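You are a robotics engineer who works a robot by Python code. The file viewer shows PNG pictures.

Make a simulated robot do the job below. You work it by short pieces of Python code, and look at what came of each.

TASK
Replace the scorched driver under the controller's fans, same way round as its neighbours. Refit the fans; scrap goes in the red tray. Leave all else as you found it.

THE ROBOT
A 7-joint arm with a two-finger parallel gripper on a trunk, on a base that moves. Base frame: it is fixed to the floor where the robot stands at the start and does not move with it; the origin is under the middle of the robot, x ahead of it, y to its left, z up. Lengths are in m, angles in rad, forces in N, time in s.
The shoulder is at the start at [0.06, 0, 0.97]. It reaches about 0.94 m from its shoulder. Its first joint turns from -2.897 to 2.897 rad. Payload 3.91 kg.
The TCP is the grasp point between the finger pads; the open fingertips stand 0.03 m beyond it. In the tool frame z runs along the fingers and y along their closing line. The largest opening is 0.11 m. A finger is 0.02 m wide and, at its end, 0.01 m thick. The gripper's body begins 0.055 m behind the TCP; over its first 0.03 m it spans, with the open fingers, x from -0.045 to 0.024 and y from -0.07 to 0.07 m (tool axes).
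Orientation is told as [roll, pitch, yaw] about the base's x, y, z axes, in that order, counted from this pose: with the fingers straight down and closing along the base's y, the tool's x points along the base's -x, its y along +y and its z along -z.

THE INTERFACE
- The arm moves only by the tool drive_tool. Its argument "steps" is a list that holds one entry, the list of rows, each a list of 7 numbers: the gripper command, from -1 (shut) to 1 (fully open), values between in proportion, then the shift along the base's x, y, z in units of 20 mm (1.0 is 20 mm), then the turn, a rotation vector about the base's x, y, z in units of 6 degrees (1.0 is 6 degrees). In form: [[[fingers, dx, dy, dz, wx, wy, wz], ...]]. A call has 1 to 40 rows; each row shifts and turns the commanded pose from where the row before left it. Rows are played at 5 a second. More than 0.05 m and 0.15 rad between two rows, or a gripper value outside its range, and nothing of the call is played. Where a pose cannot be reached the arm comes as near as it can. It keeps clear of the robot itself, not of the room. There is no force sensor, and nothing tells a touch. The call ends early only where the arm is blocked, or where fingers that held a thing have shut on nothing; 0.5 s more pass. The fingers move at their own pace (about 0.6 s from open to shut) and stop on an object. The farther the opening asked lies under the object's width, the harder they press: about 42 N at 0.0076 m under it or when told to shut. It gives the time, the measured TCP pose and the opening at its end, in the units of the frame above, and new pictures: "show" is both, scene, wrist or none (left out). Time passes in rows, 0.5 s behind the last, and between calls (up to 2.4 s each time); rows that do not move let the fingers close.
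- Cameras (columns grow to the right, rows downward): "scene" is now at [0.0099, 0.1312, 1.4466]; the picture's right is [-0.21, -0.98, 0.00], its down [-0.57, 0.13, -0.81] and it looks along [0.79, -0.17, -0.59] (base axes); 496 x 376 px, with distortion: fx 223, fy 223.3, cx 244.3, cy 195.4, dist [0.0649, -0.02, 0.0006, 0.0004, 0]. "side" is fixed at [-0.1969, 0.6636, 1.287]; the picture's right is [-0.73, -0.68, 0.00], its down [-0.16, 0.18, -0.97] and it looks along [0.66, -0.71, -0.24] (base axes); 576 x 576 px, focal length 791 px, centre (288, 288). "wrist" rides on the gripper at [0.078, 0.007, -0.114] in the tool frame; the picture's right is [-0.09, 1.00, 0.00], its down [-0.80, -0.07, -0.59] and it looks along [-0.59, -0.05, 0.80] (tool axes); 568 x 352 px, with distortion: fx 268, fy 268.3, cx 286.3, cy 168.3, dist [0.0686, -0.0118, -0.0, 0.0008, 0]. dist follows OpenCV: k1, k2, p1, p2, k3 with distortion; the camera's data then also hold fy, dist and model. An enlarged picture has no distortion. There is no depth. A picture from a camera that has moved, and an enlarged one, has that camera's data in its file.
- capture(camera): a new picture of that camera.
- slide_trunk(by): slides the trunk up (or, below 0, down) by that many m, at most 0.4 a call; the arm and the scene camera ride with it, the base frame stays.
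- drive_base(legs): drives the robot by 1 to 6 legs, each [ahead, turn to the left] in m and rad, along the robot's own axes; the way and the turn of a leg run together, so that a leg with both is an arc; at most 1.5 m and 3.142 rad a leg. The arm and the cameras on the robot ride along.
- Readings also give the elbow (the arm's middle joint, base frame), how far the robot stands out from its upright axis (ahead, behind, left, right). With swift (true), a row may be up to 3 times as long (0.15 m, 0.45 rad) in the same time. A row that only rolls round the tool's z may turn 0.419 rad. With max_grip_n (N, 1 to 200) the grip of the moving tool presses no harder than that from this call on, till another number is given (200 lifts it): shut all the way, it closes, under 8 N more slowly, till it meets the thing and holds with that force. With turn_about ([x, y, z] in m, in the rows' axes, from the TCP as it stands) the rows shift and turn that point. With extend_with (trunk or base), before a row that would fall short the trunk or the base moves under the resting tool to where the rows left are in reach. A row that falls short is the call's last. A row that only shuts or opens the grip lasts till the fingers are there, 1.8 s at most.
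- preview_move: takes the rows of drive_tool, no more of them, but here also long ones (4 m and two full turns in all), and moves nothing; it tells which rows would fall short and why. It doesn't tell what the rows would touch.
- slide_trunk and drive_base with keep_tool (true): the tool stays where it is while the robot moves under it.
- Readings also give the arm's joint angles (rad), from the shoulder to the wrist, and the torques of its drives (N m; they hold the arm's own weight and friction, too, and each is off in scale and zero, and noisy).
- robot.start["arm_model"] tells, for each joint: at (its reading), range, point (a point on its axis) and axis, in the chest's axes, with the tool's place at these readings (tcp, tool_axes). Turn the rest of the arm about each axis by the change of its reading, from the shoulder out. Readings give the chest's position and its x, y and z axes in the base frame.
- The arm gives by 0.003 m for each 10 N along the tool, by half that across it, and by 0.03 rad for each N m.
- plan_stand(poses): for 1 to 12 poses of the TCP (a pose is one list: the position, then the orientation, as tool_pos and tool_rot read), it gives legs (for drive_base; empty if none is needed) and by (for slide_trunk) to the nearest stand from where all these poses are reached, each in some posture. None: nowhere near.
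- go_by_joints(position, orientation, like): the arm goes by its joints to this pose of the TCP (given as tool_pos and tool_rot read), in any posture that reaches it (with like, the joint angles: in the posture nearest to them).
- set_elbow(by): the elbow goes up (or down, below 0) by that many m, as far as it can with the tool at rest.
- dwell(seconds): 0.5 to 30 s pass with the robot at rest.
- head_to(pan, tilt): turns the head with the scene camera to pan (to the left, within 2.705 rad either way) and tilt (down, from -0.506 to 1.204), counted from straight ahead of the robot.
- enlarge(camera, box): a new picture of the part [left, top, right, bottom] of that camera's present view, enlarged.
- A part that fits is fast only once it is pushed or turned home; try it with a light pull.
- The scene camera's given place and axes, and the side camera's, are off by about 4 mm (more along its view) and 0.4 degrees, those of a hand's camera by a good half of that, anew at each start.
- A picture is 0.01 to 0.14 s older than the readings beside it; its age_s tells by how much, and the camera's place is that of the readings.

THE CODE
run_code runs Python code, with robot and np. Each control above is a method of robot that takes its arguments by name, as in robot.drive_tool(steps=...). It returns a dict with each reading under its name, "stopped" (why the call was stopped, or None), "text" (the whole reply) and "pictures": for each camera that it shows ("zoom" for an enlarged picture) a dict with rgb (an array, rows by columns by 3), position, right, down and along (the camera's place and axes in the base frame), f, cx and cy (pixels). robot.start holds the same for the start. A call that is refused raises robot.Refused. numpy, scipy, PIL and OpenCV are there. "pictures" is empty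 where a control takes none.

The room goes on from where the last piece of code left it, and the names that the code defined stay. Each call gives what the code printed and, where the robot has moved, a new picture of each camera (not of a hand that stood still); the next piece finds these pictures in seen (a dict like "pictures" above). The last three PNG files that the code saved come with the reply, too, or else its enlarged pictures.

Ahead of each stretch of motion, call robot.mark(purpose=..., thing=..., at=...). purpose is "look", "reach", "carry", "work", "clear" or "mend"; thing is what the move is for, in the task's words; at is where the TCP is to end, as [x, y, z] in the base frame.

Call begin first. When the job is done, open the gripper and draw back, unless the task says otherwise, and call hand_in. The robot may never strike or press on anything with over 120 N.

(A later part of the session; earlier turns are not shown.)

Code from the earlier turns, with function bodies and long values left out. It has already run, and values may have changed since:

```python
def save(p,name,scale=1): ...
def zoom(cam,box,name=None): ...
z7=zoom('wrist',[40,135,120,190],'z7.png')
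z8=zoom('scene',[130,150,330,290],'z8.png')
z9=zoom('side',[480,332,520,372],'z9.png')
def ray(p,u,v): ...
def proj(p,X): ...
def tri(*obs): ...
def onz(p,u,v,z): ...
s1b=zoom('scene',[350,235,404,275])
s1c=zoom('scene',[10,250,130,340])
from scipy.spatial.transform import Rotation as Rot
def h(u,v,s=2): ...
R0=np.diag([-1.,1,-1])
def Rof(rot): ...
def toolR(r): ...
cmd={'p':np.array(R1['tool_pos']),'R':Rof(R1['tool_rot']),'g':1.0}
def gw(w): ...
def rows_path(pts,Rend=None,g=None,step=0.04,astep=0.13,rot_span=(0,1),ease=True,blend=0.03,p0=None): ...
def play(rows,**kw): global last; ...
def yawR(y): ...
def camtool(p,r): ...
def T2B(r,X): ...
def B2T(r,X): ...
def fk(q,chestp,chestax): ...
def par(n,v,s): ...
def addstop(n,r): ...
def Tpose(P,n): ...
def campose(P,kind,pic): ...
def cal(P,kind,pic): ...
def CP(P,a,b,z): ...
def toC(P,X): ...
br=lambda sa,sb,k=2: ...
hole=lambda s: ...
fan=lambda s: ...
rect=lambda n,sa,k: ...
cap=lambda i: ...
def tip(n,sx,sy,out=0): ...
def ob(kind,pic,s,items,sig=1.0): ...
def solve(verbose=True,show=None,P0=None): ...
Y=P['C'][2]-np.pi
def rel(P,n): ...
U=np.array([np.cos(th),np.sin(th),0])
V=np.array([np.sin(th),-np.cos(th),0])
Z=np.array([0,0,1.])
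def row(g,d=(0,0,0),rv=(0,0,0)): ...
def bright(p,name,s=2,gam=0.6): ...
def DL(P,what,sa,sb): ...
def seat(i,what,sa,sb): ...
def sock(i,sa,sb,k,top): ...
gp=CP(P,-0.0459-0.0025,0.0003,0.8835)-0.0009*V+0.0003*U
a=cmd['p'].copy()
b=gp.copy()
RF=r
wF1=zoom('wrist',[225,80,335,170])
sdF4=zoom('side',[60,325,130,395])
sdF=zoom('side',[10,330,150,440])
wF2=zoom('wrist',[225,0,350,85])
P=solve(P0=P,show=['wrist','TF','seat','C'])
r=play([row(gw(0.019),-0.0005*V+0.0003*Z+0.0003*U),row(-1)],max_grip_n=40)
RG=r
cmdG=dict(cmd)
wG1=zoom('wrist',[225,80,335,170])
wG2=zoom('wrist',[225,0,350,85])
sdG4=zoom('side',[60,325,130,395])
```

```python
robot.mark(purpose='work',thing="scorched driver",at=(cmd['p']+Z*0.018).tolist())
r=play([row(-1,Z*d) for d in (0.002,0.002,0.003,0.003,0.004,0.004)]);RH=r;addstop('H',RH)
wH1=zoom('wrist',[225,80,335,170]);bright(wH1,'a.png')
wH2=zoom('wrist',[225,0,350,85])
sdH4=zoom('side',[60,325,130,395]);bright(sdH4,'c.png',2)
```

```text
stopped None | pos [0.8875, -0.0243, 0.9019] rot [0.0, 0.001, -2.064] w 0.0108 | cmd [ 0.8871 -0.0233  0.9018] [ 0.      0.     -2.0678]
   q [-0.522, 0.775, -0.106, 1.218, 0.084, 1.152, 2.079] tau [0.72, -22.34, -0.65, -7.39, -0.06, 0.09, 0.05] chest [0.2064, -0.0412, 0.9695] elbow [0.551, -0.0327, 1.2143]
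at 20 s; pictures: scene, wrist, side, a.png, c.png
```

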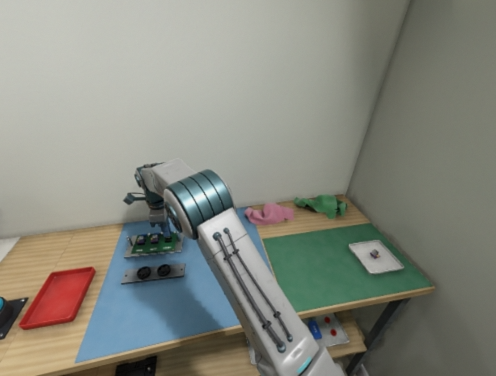

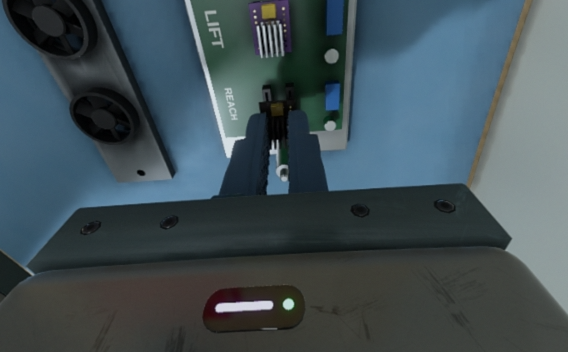

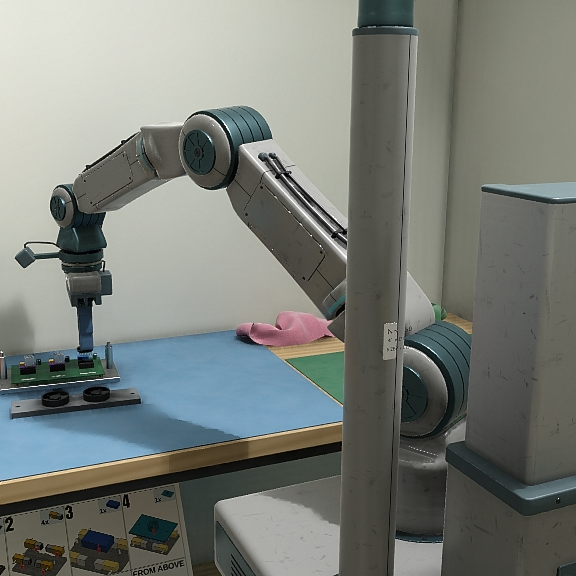

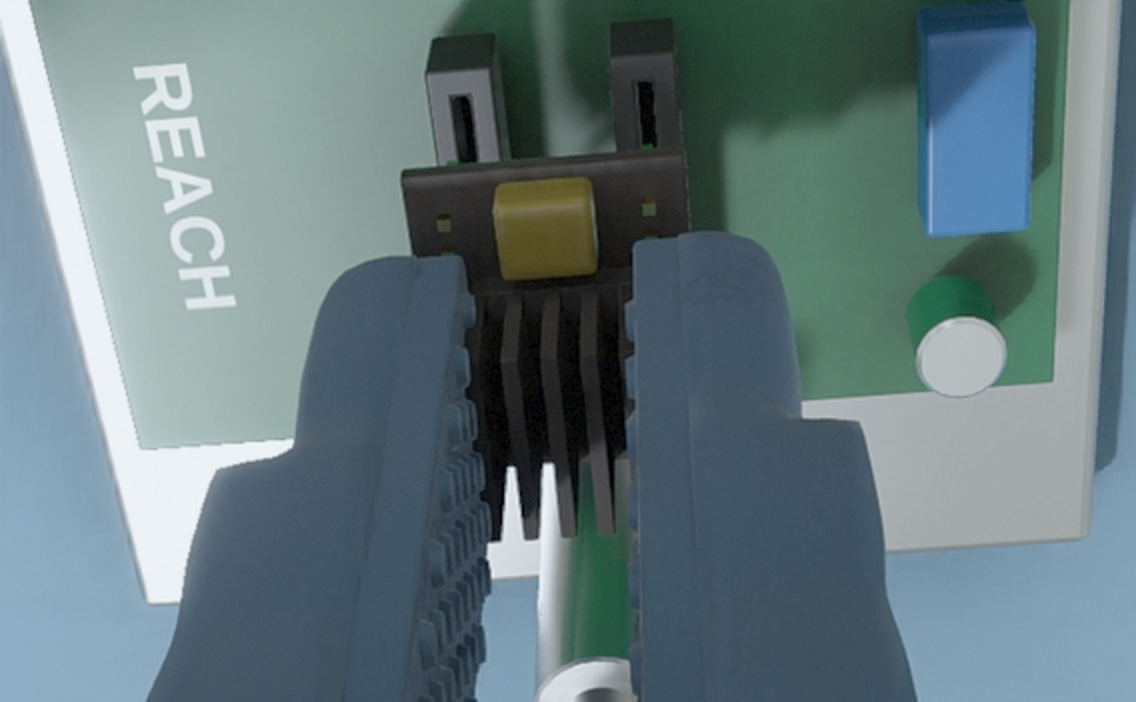

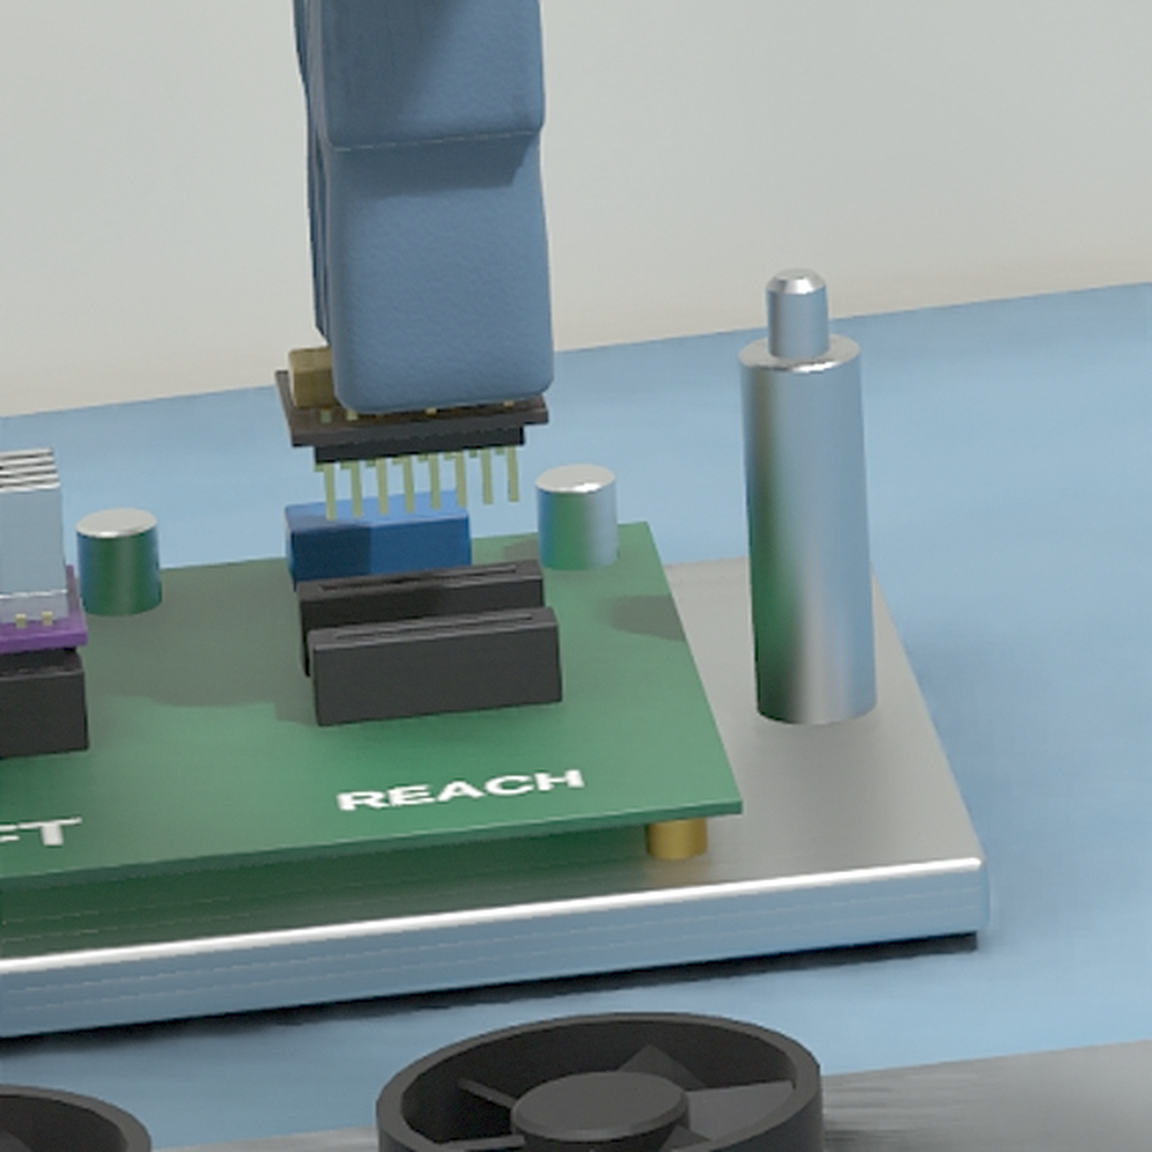

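```python
A_=cal(P,'sc0',z8);B_=cal(P,'scene',s1c)
cs=[tri((A_,*a),(B_,*b)) for a,b in zip([(43,160),(105,170),(144,117),(90,109)],[(41,306),(249,279),(335,71),(168,93)])]
for c_ in cs: print(c_)
cs=np.array([onz(B_,*b,0.836) for b in [(41,306),(249,279),(335,71),(168,93)]]);print(cs,cs.mean(0))
print('bottom corner',onz(B_,257,296,0.8205),'top',onz(B_,248,277,0.836))
rc=cs.mean(0)
red=rc+np.array([-0.022,0.0,0]);red[2]=0.872
a=cmd['p'].copy();a[2]=0.945;b=red.copy();b[2]=0.945
rowsR=rows_path([a,b,red],yawR(Y+0.35),step=0.04,blend=0.04,rot_span=(0.1,0.85))
print(red,len(rowsR),robot.preview_move(steps=[rowsR])['text'])
```

```text
(array([0.8318, 0.3811, 0.838 ]), [0.0015, 0.0015])
(array([0.7713, 0.2729, 0.8444]), [0.0006, 0.0006])
(array([0.918 , 0.207 , 0.8426]), [0.0009, 0.0009])
(array([0.9593, 0.3079, 0.8497]), [0.002, 0.002])
[[0.8346 0.3837 0.836 ]
 [0.7787 0.2762 0.836 ]
 [0.9257 0.2093 0.836 ]
 [0.9768 0.3153 0.836 ]] [0.879  0.2961 0.836 ]
bottom corner [0.7761 0.2779 0.8205] top [0.7805 0.2766 0.836 ]
[0.857  0.2961 0.872 ] 13 every row is in reach
at 20 s; pictures: scene, wrist, side
```

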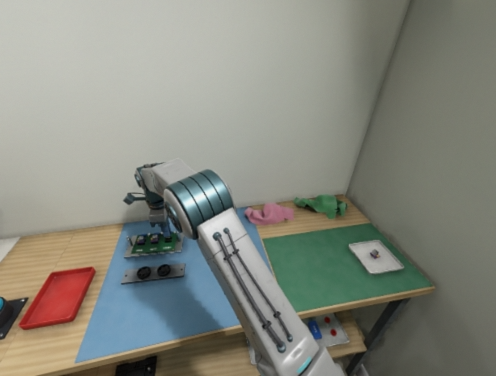

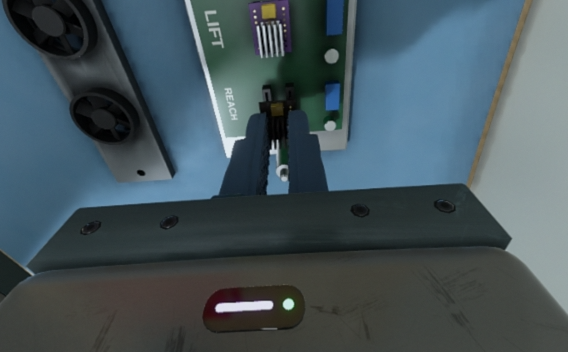

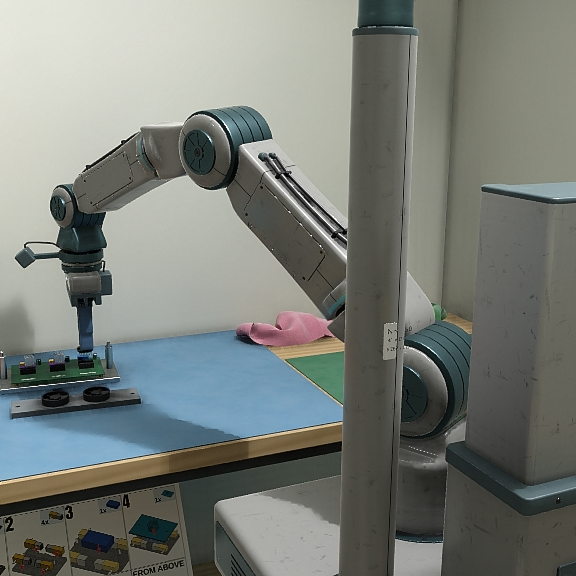

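```python
red=np.array([0.848,0.293,0.8685])
a=cmd['p'].copy();a[2]=0.94;b=red.copy();b[2]=0.94
robot.mark(purpose='carry',thing="scorched driver",at=red.tolist())
r=play(rows_path([a,b,red+Z*0.004],yawR(Y+0.3),step=0.04,blend=0.04,rot_span=(0.1,0.85))+[row(-1,-Z*0.004)]);RI=r;addstop('I',RI)
wI=robot.capture(camera='wrist')['pictures']['wrist'];save(wI,'a.png',2)
scI=zoom('scene',[15,260,105,335]);bright(scI,'b.png',2,0.8)
sdI4=zoom('side',[60,325,130,395])
wI1=zoom('wrist',[225,80,335,170]);bright(wI1,'c.png')
```

```text
stopped None | pos [0.8491, 0.2934, 0.8684] rot [0.003, -0.003, -1.761] w 0.0108 | cmd [0.848  0.293  0.8685] [ 0.      0.     -1.7648]
   q [-0.963, 1.009, -0.04, 0.862, 0.033, 1.269, 2.293] tau [0.62, -26.19, -0.24, -7.12, -0.12, -0.08, 0.09] chest [0.2064, -0.0411, 0.9695] elbow [0.552, 0.1151, 1.1405]
at 23 s; pictures: scene, wrist, side, a.png, b.png, c.png
```

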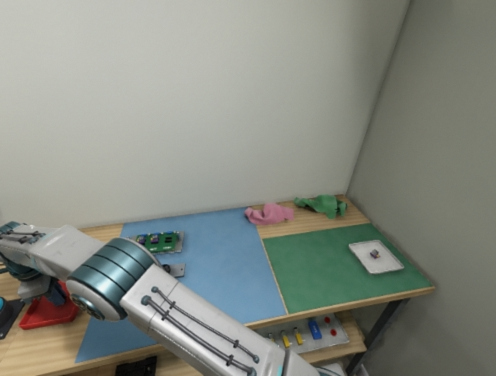

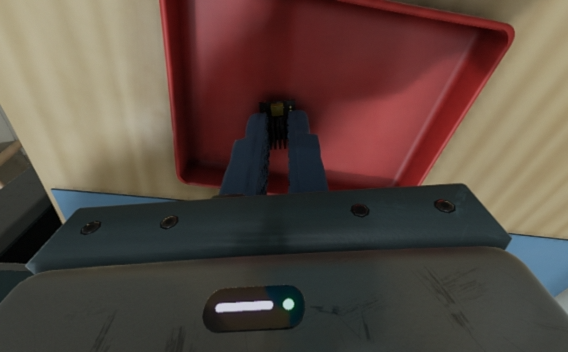

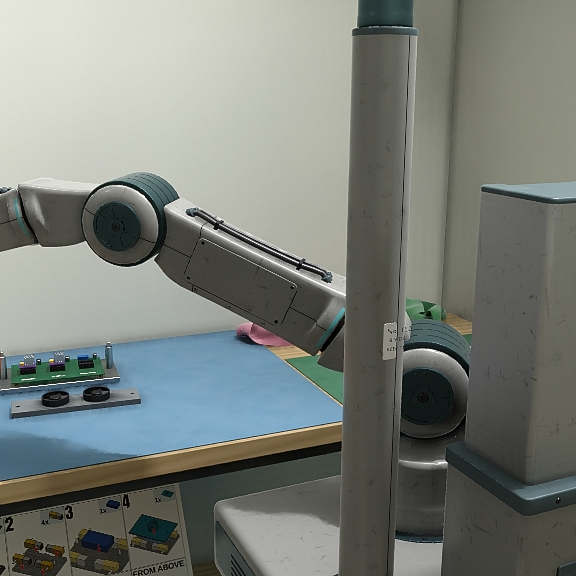

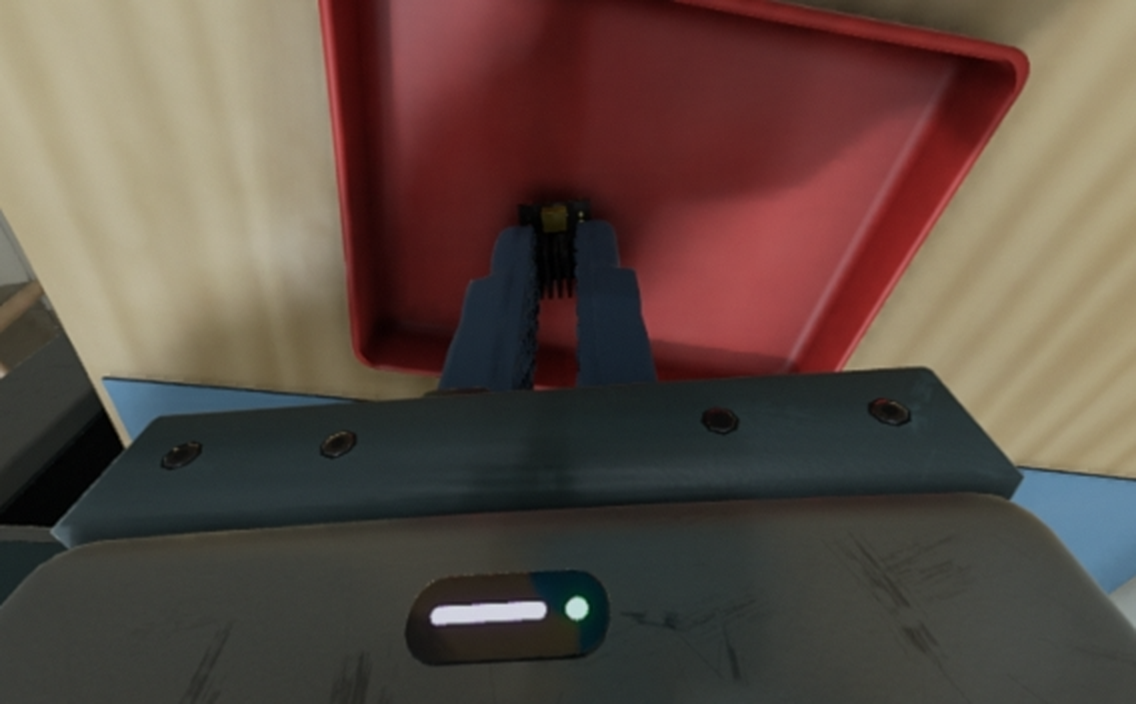

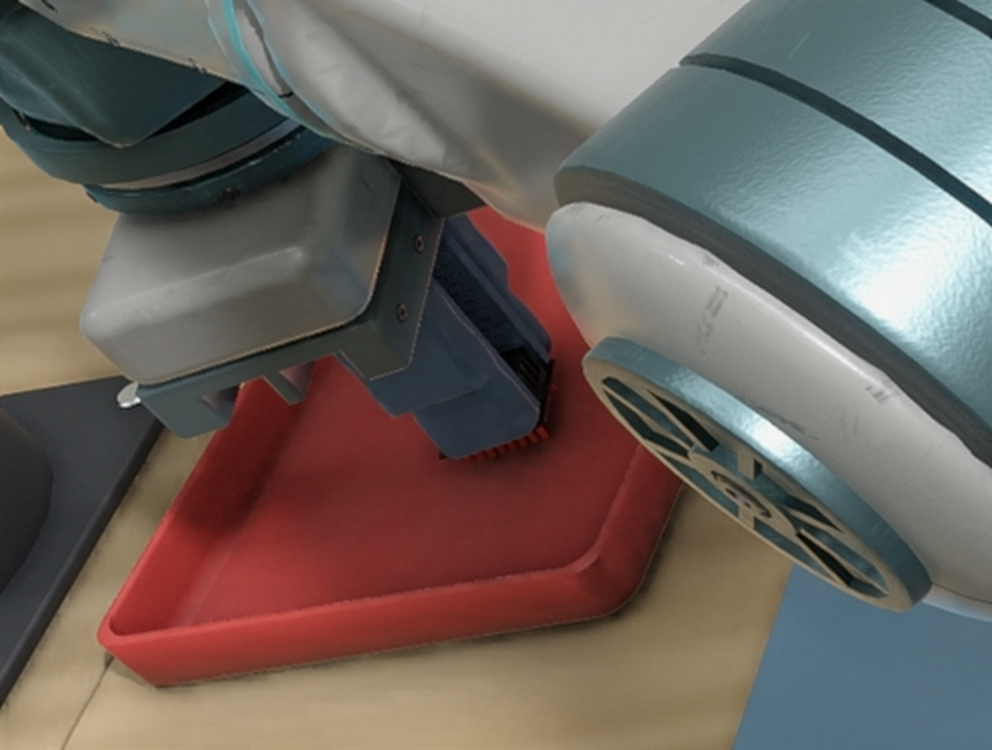

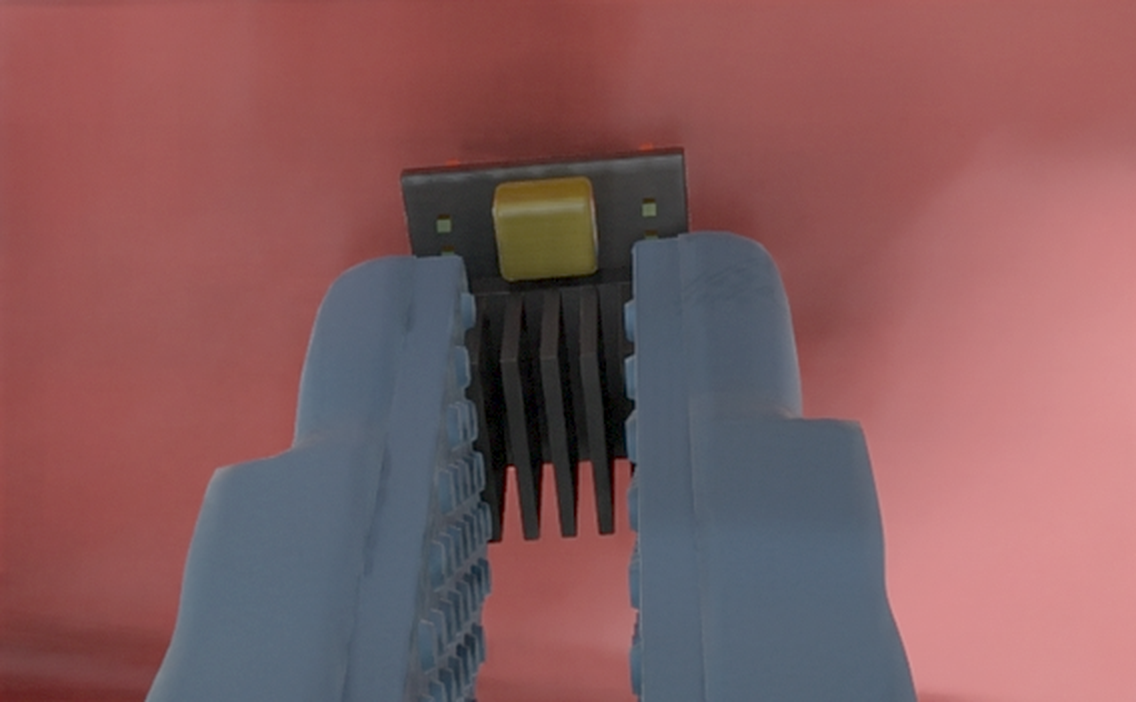

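```python
par('sp',[0.43,-0.575,0.835,np.radians(163)],[.03,.03,.02,.3])
def spare(what,sa,sb):
    def f(P):
        l=DL(P,what,sa,sb);x,y,z,ps=P['sp']
        return np.array([x+l[0]*np.cos(ps)+l[1]*np.sin(ps),y+l[0]*np.sin(ps)-l[1]*np.cos(ps),z+l[2]])
    return f
ob('side',z9,1,[(spare('pcb',1,-1),427,321),(spare('pcb',1,1),318,350),(spare('pcb',-1,1),156,298),(spare('hs',-1,1),196,187),(spare('hs',1,1),297,217),(spare('hs',1,-1),358,202),(spare('hs',-1,-1),261,172),(spare('pin',3.5,1),303,419),(spare('pin',-3.5,1),187,382),(spare('pin',3.5,-1),385,396)],2)
ob('scene',s1b,2,[(spare('pcb',-1,1),367,339),(spare('pcb',1,1),476,440),(spare('pcb',1,-1),566,399),(spare('hs',-1,1),418,284),(spare('hs',1,1),485,344),(spare('hs',1,-1),535,321),(spare('hs',-1,-1),467,262)])
ob('w0',z7,1,[(spare('pcb',1,-1),225,142),(spare('pcb',1,1),313,149),(spare('pcb',-1,1),341,229),(spare('hs',1,-1),219,206),(spare('hs',1,1),267,210),(spare('hs',-1,1),289,257),(spare('hs',-1,-1),238,252)],1.5)
ob('wG',wG1,2,[(seat(-1,'pcb',1,-1),402,179),(seat(-1,'pcb',1,1),687,156),(seat(-1,'stub',3.5,-1),444,226),(seat(-1,'stub',3.5,1),649,209),(sock(-1,1,-1,1,0),415,120),(sock(-1,1,1,1,0),680,98),(rect('pcb',-1,2),1090,483),(rect('pcb',-1,1),104,554),(cap(-1),992,462)],1.5)
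ob('wG',wG2,2,[(seat(0,'pcb',1,-1),203,65),(seat(0,'pcb',1,1),580,28),(seat(0,'pcb',-1,-1),272,527),(seat(0,'pcb',-1,1),610,499),(seat(0,'hs',1,-1),278,274),(seat(0,'hs',1,1),511,253),(seat(0,'hs',-1,-1),318,562),(seat(0,'hs',-1,1),537,545),(seat(0,'stub',3.5,-1),260,135),(seat(0,'stub',3.5,1),530.5,110),(seat(0,'stub',-3.5,1),557,446),(cap(0),982,537)],1.5)
P=solve(P0=P,show=['wrist','side','scene','sp','pin','seat','C','T0','TG']);rel(P,'G');print(np.degrees(P['sp'][3]))
def spare_goal(P):
    x,y,z,ps=P['sp'];return np.array([x-0.0027*np.cos(ps),y-0.0027*np.sin(ps),z+0.0323]),ps-np.pi
sg,sy=spare_goal(P);print(sg,sy)
```

```text
side [ 0.0001  0.0002 -0.0023 -0.0034  0.0014 -0.0077] +- [0.0019 0.0015 0.0013 0.0013 0.0015 0.0007]
scene [ 0.0003  0.0007 -0.0029  0.0042 -0.0037  0.0044] +- [0.0016 0.0013 0.0009 0.0017 0.0018 0.0011]
wrist [ 0.0035  0.002   0.0017  0.0009  0.0044 -0.0014] +- [0.0003 0.0003 0.0004 0.0014 0.0014 0.0015]
C [0.9106 0.0182 1.0767] +- [0.0003 0.0003 0.0016]
T0 [ 0.      0.0001 -0.0001  0.0004  0.0002  0.0002] +- [0.0005 0.0005 0.0004 0.001  0.001  0.0009]
seat [-0.      0.0001  0.8506  0.0459] +- [0.0001 0.0002 0.0004 0.0001]
pin [ 0.0025  0.0076  0.0012 -0.0103] +- [0.     0.     0.0001 0.0002]
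TG [ 0.0004 -0.0002  0.0002 -0.0002  0.      0.0001] +- [0.0003 0.0003 0.0003 0.001  0.001  0.0009]
sp [ 0.4264 -0.5698  0.8363  2.9431] +- [0.001  0.0015 0.0009 0.0073]
[('side', 0.54), ('side', 0.94), ('sc0', 0.76), ('scene', 0.36), ('wA', 0.24), ('wA', 0.23), ('wA', 0.34), ('side', 0.64), ('side', 0.37), ('side', 0.13), ('sc0', 0.31), ('wB', 0.32), ('wB', 0.32), ('side', 0.53), ('wE', 0.32), ('wE', 0.34), ('side', 0.66), ('side', 0.46), ('wF', 0.47), ('wF', 0.14), ('side', 0.39), ('wF', 0.34), ('side', 0.74), ('scene', 0.81), ('w0', 0.99), ('wG', 0.44), ('wG', 0.32)]
G tcp in C [-0.0486  0.0001  0.8832] tip in C [-0.0485 -0.      0.8532] rpy [-0.0022  0.001  -2.0664] yaw err -0.0014717505404968634
168.62525573626974
[ 0.4291 -0.5704  0.8686] -0.19852673897443118
at 23 s; pictures: none, as the robot has not moved
```

```python
r=play([row(-1,-Z*0.002)])
robot.mark(purpose='clear',thing="scorched driver",at=(cmd['p']+Z*0.03).tolist())
r=play([row(gw(0.03)),row(gw(0.03),Z*0.008),row(gw(0.03),Z*0.02)])
wJ=zoom('wrist',[190,30,370,170]);bright(wJ,'c.png',1,0.8)
hv=sg+Z*0.03
a=cmd['p'].copy();a[2]=0.95;b=hv.copy();b[2]=0.95
rows=rows_path([a,b,hv],yawR(sy),step=0.048,blend=0.08,rot_span=(0.05,0.92))
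t_=robot.preview_move(steps=[rows])['text'];print(len(rows),t_)
if 'every row is in reach' in t_:
    robot.mark(purpose='reach',thing="new driver",at=sg.tolist())
    r=play(rows);RK=r;addstop('K',RK)
    wK1=zoom('wrist',[220,50,330,140]);bright(wK1,'a.png',2,0.8)
    scK=zoom('scene',[350,225,404,275]);bright(scK,'b.png',2,0.8)
```

```text
stopped None | pos [0.8488, 0.2929, 0.8676] rot [0.003, -0.003, -1.761] w 0.0108 | cmd [0.848  0.293  0.8665] [ 0.      0.     -1.7648]
   q [-0.963, 1.005, -0.04, 0.871, 0.033, 1.264, 2.293] tau [0.28, -25.18, -0.37, -7.42, -0.13, -0.05, 0.13] chest [0.2064, -0.0411, 0.9695] elbow [0.5525, 0.1179, 1.1418]
stopped None | pos [0.8479, 0.2926, 0.8949] rot [0.003, -0.003, -1.761] w 0.0299 | cmd [0.848  0.293  0.8945] [ 0.      0.     -1.7648]
   q [-0.963, 0.986, -0.044, 0.833, 0.035, 1.323, 2.293] tau [0.29, -25.6, -0.34, -7.79, -0.13, 0.08, 0.14] chest [0.2066, -0.041, 0.9695] elbow [0.5492, 0.116, 1.1482]
24 every row is in reach
stopped None | pos [0.4296, -0.5718, 0.8996] rot [0.003, -0.001, -0.198] w 0.0299 | cmd [ 0.4291 -0.5704  0.8986] [ 0.      0.     -0.1985]
   q [0.648, 0.555, -0.281, 1.651, 0.178, 0.962, -1.19] tau [-0.07, -18.96, -1.67, -6.2, -0.2, -0.04, 0.14] chest [0.2062, -0.0413, 0.9695] elbow [0.3658, -0.2681, 1.2748]
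at 30 s; pictures: scene, wrist, side, c.png, a.png, b.png
```

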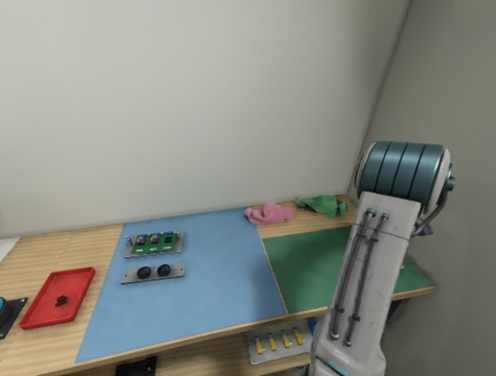

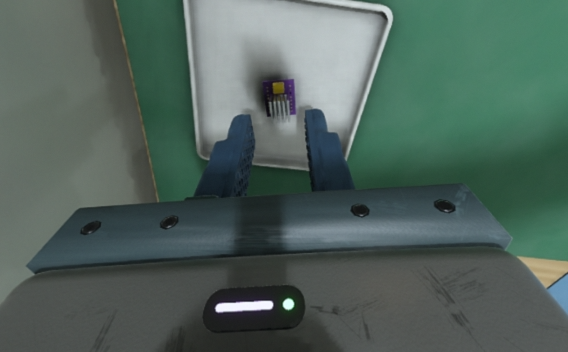

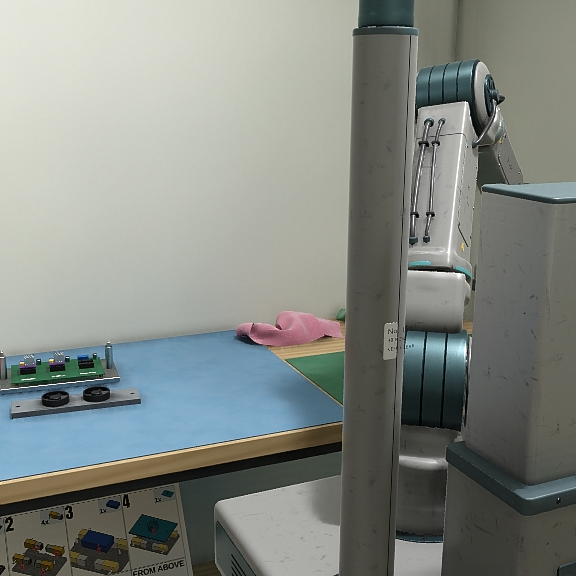

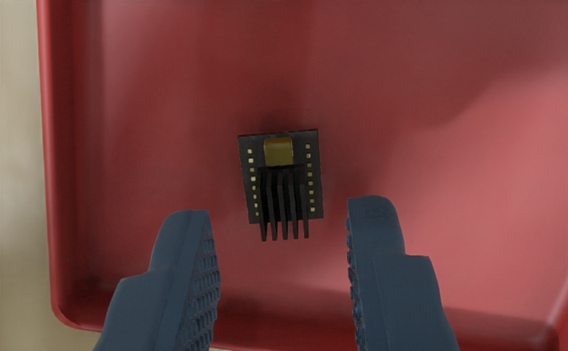

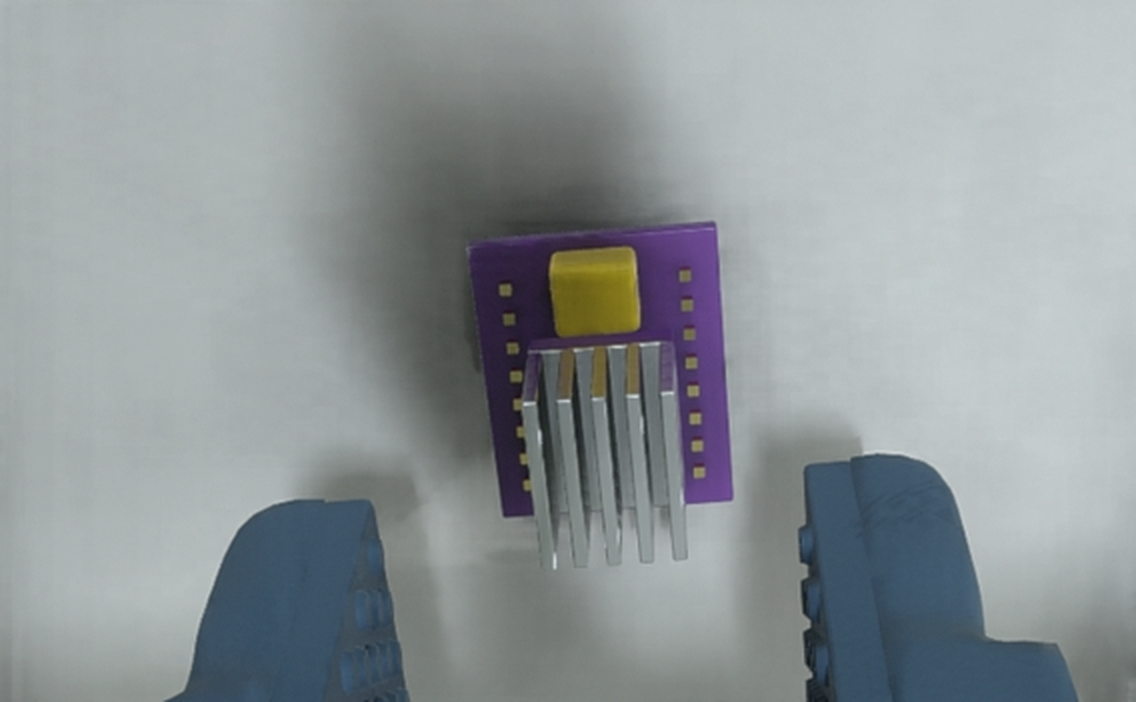

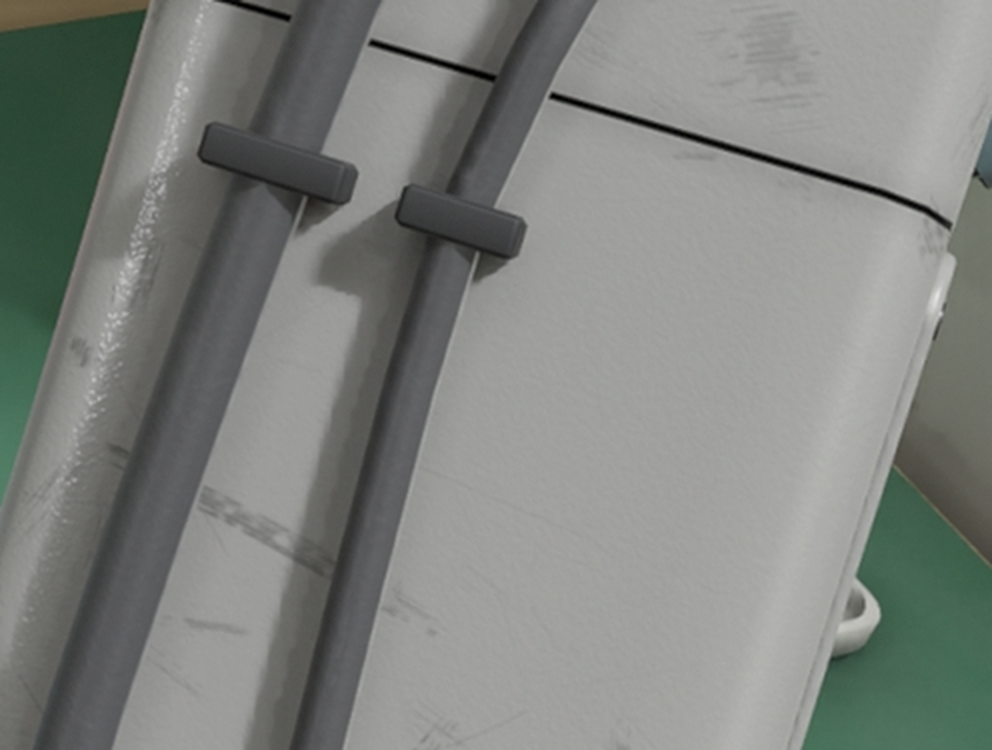

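```python
ob('wK',wK1,2,[(spare('pcb',1,-1),468,248),(spare('pcb',1,1),717,227),(spare('pcb',-1,-1),503,518),(spare('pcb',-1,1),734,500),(spare('hs',1,-1),523,403),(spare('hs',1,1),675,391),(spare('hs',-1,-1),542,569),(spare('hs',-1,1),687,559),(spare('stub',3.5,-1),505.5,290),(spare('stub',3.5,1),685,276),(spare('stub',-3.5,1),699.5,473),(spare('stub',0.5,-1),516,377),(spare('stub',0.5,1),691.5,363)],1.0)
P=solve(P0=P,show=['wrist','sp','TK'])
sg,sy=spare_goal(P);pK,RK_=Tpose(P,'K');print(sg,sy,pK,Rot.from_matrix(RK_@R0).as_euler('xyz'),sg-pK)
sc_=zoom('scene',[115,220,195,290]);save(sc_,'a.png',2);scK2=sc_
```

```text
wrist [ 0.0036  0.0021  0.0017  0.0011  0.0038 -0.0007] +- [0.0002 0.0003 0.0004 0.0013 0.0012 0.0013]
sp [ 0.4259 -0.5705  0.8358  2.9378] +- [0.0005 0.0005 0.0006 0.0038]
TK [0.0003 0.0001 0.0001 0.     0.     0.0001] +- [0.0005 0.0005 0.0004 0.001  0.001  0.001 ]
[('side', 0.53), ('side', 0.92), ('sc0', 0.77), ('scene', 0.36), ('wA', 0.24), ('wA', 0.23), ('wA', 0.36), ('side', 0.67), ('side', 0.33), ('side', 0.18), ('sc0', 0.31), ('wB', 0.32), ('wB', 0.31), ('side', 0.54), ('wE', 0.32), ('wE', 0.34), ('side', 0.67), ('side', 0.47), ('wF', 0.46), ('wF', 0.16), ('side', 0.4), ('wF', 0.33), ('side', 0.78), ('scene', 0.78), ('w0', 0.98), ('wG', 0.43), ('wG', 0.32), ('wK', 0.29)]
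[ 0.4285 -0.5711  0.8681] -0.20378502028692536 [ 0.4298 -0.5717  0.8991] [ 0.002   0.0001 -0.1991] [-0.0013  0.0006 -0.031 ]
at 30 s; pictures: a.png
```

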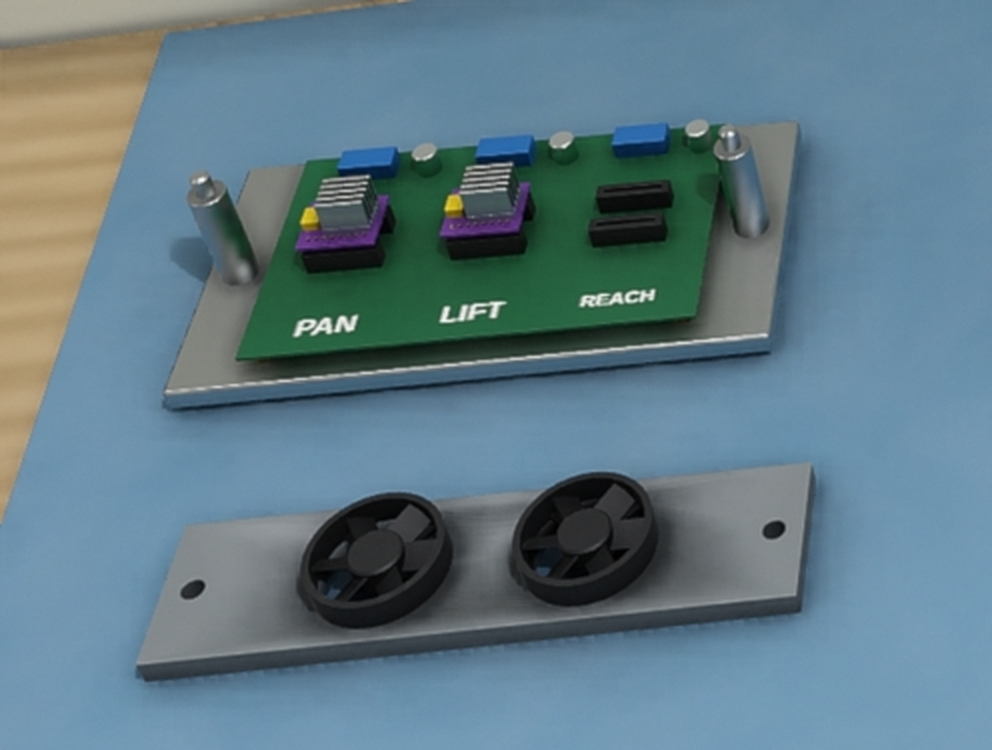

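```python
d=sg-pK+Z*0.0002
r=play(rows_path([cmd['p']+d],yawR(-0.205),g=gw(0.021),step=0.011));RL=r;addstop('L',RL)
wL1=zoom('wrist',[225,80,335,170]);bright(wL1,'a.png',2,0.8)
```

```text
stopped None | pos [0.4295, -0.5689, 0.8678] rot [0.003, 0.001, -0.198] w 0.0212 | cmd [ 0.4278 -0.5697  0.8677] [ 0.     0.    -0.205]
   q [0.656, 0.59, -0.269, 1.688, 0.192, 0.89, -1.203] tau [-0.03, -19.4, -1.77, -6.14, -0.16, 0.02, 0.13] chest [0.2063, -0.0413, 0.9695] elbow [0.3735, -0.2819, 1.265]
at 31 s; pictures: scene, wrist, side, a.png
```

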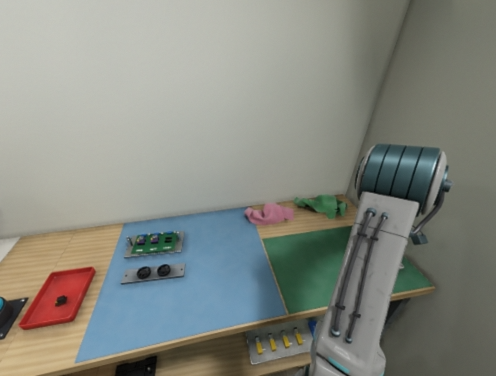

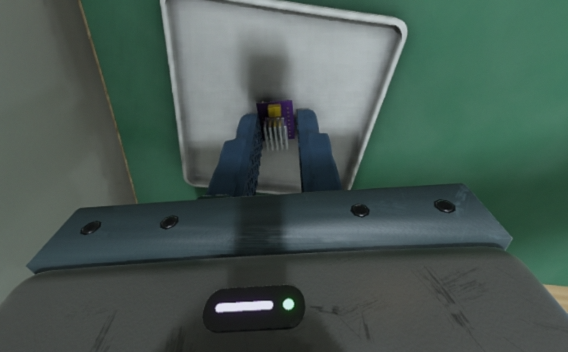

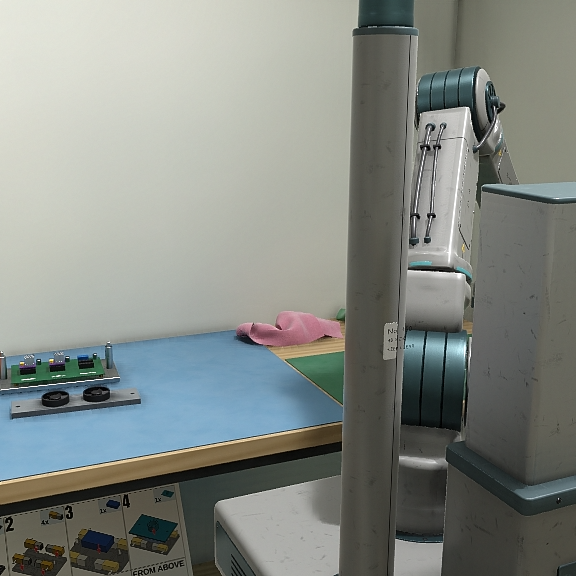

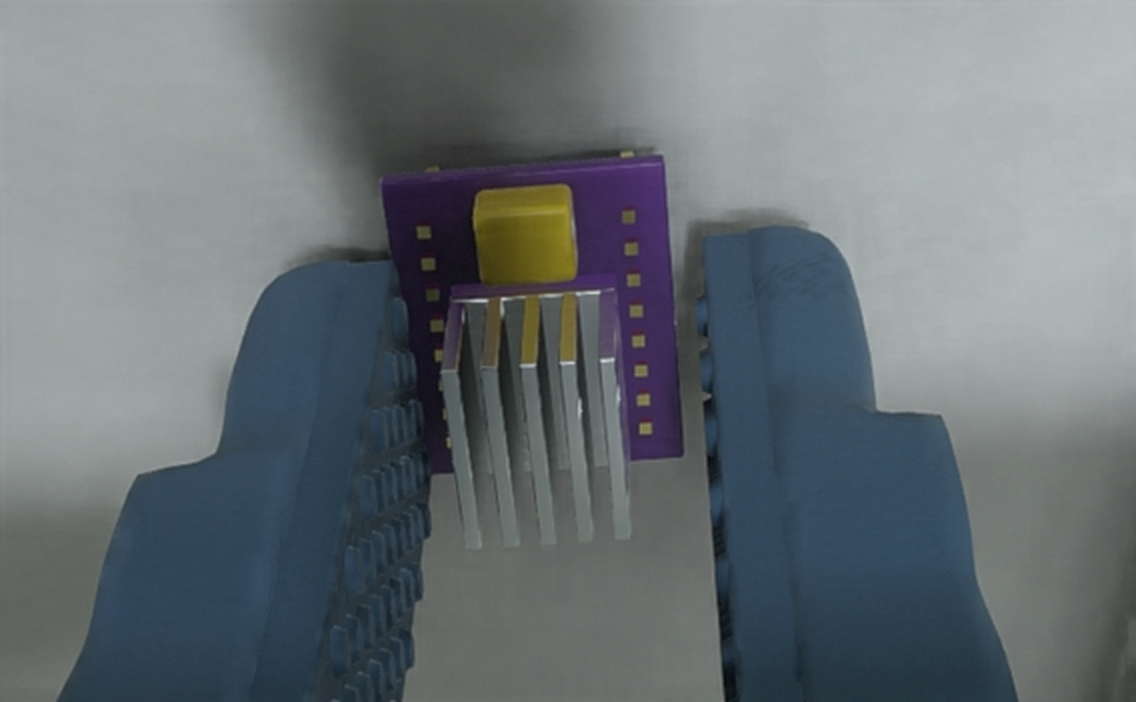

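```python
ob('wL',wL1,2,[(spare('pcb',1,-1),381,186),(spare('pcb',1,1),665,163),(spare('pcb',-1,1),683,457),(spare('hs',1,-1),441,372),(spare('hs',1,1),615,359),(spare('hs',-1,-1),466,550),(spare('hs',-1,1),631,538),(spare('stub',3.5,-1),423.5,233),(spare('stub',3.5,1),628.5,217),(spare('stub',-3.5,1),645.5,429),(spare('stub',0.5,-1),436.5,326.5),(spare('stub',0.5,1),636,311.5)],1.0)
P=solve(P0=P,show=['wrist','sp','TK','TL'])
sg,sy=spare_goal(P);pL,RL_=Tpose(P,'L');d=sg-pL;print(d,sy,Rot.from_matrix(RL_@R0).as_euler('xyz'))
assert np.linalg.norm(d)<0.003
r=play([row(gw(0.017),d*0.9),row(-1)],max_grip_n=40);RM=r
wM1=zoom('wrist',[225,80,335,170]);bright(wM1,'a.png',2,0.7)
```

```text
wrist [ 0.0035  0.002   0.0016  0.001   0.0041 -0.0008] +- [0.0002 0.0003 0.0004 0.0013 0.0011 0.0013]
sp [ 0.4263 -0.5704  0.8357  2.9375] +- [0.0004 0.0004 0.0005 0.003 ]
TK [ 0.0006  0.0002  0.0001  0.0001 -0.0001  0.    ] +- [0.0004 0.0004 0.0004 0.001  0.001  0.001 ]
TL [-0.0004 -0.0002  0.0002  0.      0.      0.    ] +- [0.0004 0.0004 0.0004 0.001  0.001  0.001 ]
[('side', 0.53), ('side', 0.9), ('sc0', 0.77), ('scene', 0.36), ('wA', 0.24), ('wA', 0.24), ('wA', 0.35), ('side', 0.61), ('side', 0.32), ('side', 0.14), ('sc0', 0.31), ('wB', 0.32), ('wB', 0.31), ('side', 0.53), ('wE', 0.32), ('wE', 0.35), ('side', 0.69), ('side', 0.49), ('wF', 0.45), ('wF', 0.13), ('side', 0.41), ('wF', 0.33), ('side', 0.79), ('scene', 0.78), ('w0', 1.0), ('wG', 0.42), ('wG', 0.33), ('wK', 0.28), ('wL', 0.32)]
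[ 0.0002 -0.0016 -0.0003] -0.20408195710342802 [ 0.0019  0.0005 -0.1985]
stopped None | pos [0.4293, -0.5712, 0.8677] rot [0.003, 0.001, -0.198] w 0.0111 | cmd [ 0.428  -0.5712  0.8675] [ 0.     0.    -0.205]
   q [0.658, 0.597, -0.267, 1.679, 0.192, 0.894, -1.201] tau [0.2, -19.52, -1.64, -5.91, -0.18, -0.01, 0.13] chest [0.2063, -0.0414, 0.9695] elbow [0.3736, -0.2792, 1.2621]
at 32 s; pictures: scene, wrist, side, a.png
```

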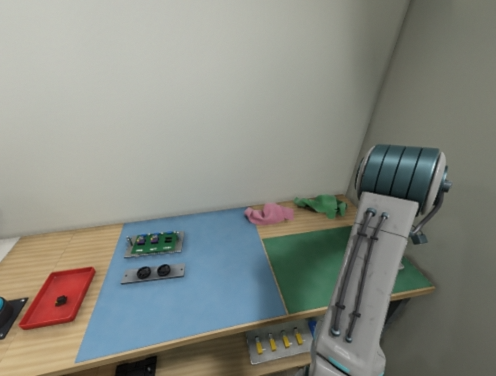

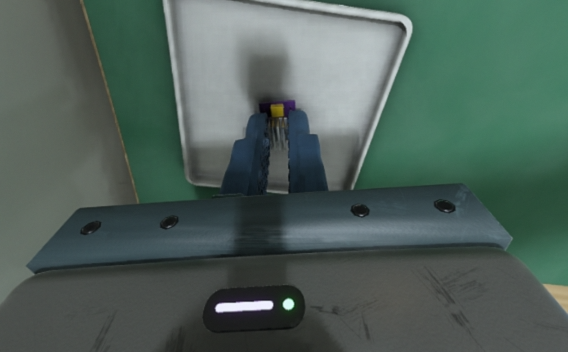

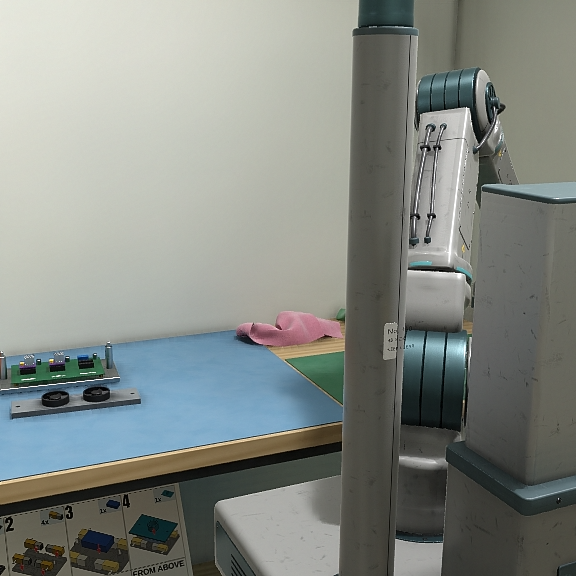

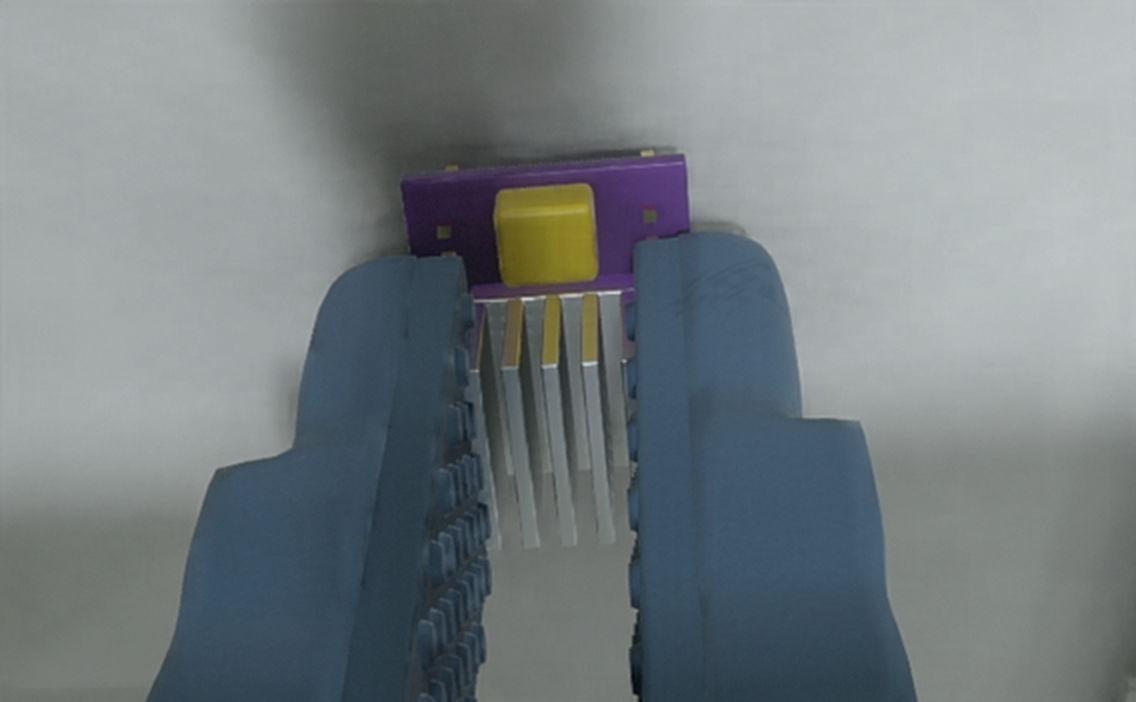

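```python
hv=cmdG['p']+Z*0.0093+U*0.0004
a=cmd['p'].copy();a[2]=0.94;b=hv.copy();b[2]=0.955
rows=rows_path([a,b,hv+Z*0.008],cmdG['R'],step=0.042,blend=0.04,rot_span=(0.04,0.9))+[row(-1,-Z*0.005),row(-1,-Z*0.003)]
t_=robot.preview_move(steps=[rows])['text'];print(len(rows),t_)
assert 'every row is in reach' in t_
robot.mark(purpose='carry',thing="new driver",at=hv.tolist())
r=play(rows);RN=r;addstop('N',RN)
wN1=zoom('wrist',[225,80,335,170]);bright(wN1,'a.png')
wN2=zoom('wrist',[225,0,350,85]);bright(wN2,'b.png')
sdN4=zoom('side',[60,325,130,395]);bright(sdN4,'c.png',2)
```

```text
24 every row is in reach
stopped None | pos [0.887, -0.0222, 0.894] rot [-0.002, 0.004, -2.063] w 0.0111 | cmd [ 0.8873 -0.023   0.8931] [ 0.      0.     -2.0678]
   q [-0.672, 0.808, -0.37, 1.229, 0.295, 1.155, 1.951] tau [0.58, -23.25, -2.39, -6.66, -0.09, 0.06, 0.09] chest [0.2065, -0.0412, 0.9692] elbow [0.5545, 0.002, 1.2077]
at 37 s; pictures: scene, wrist, side, a.png, b.png, c.png
```

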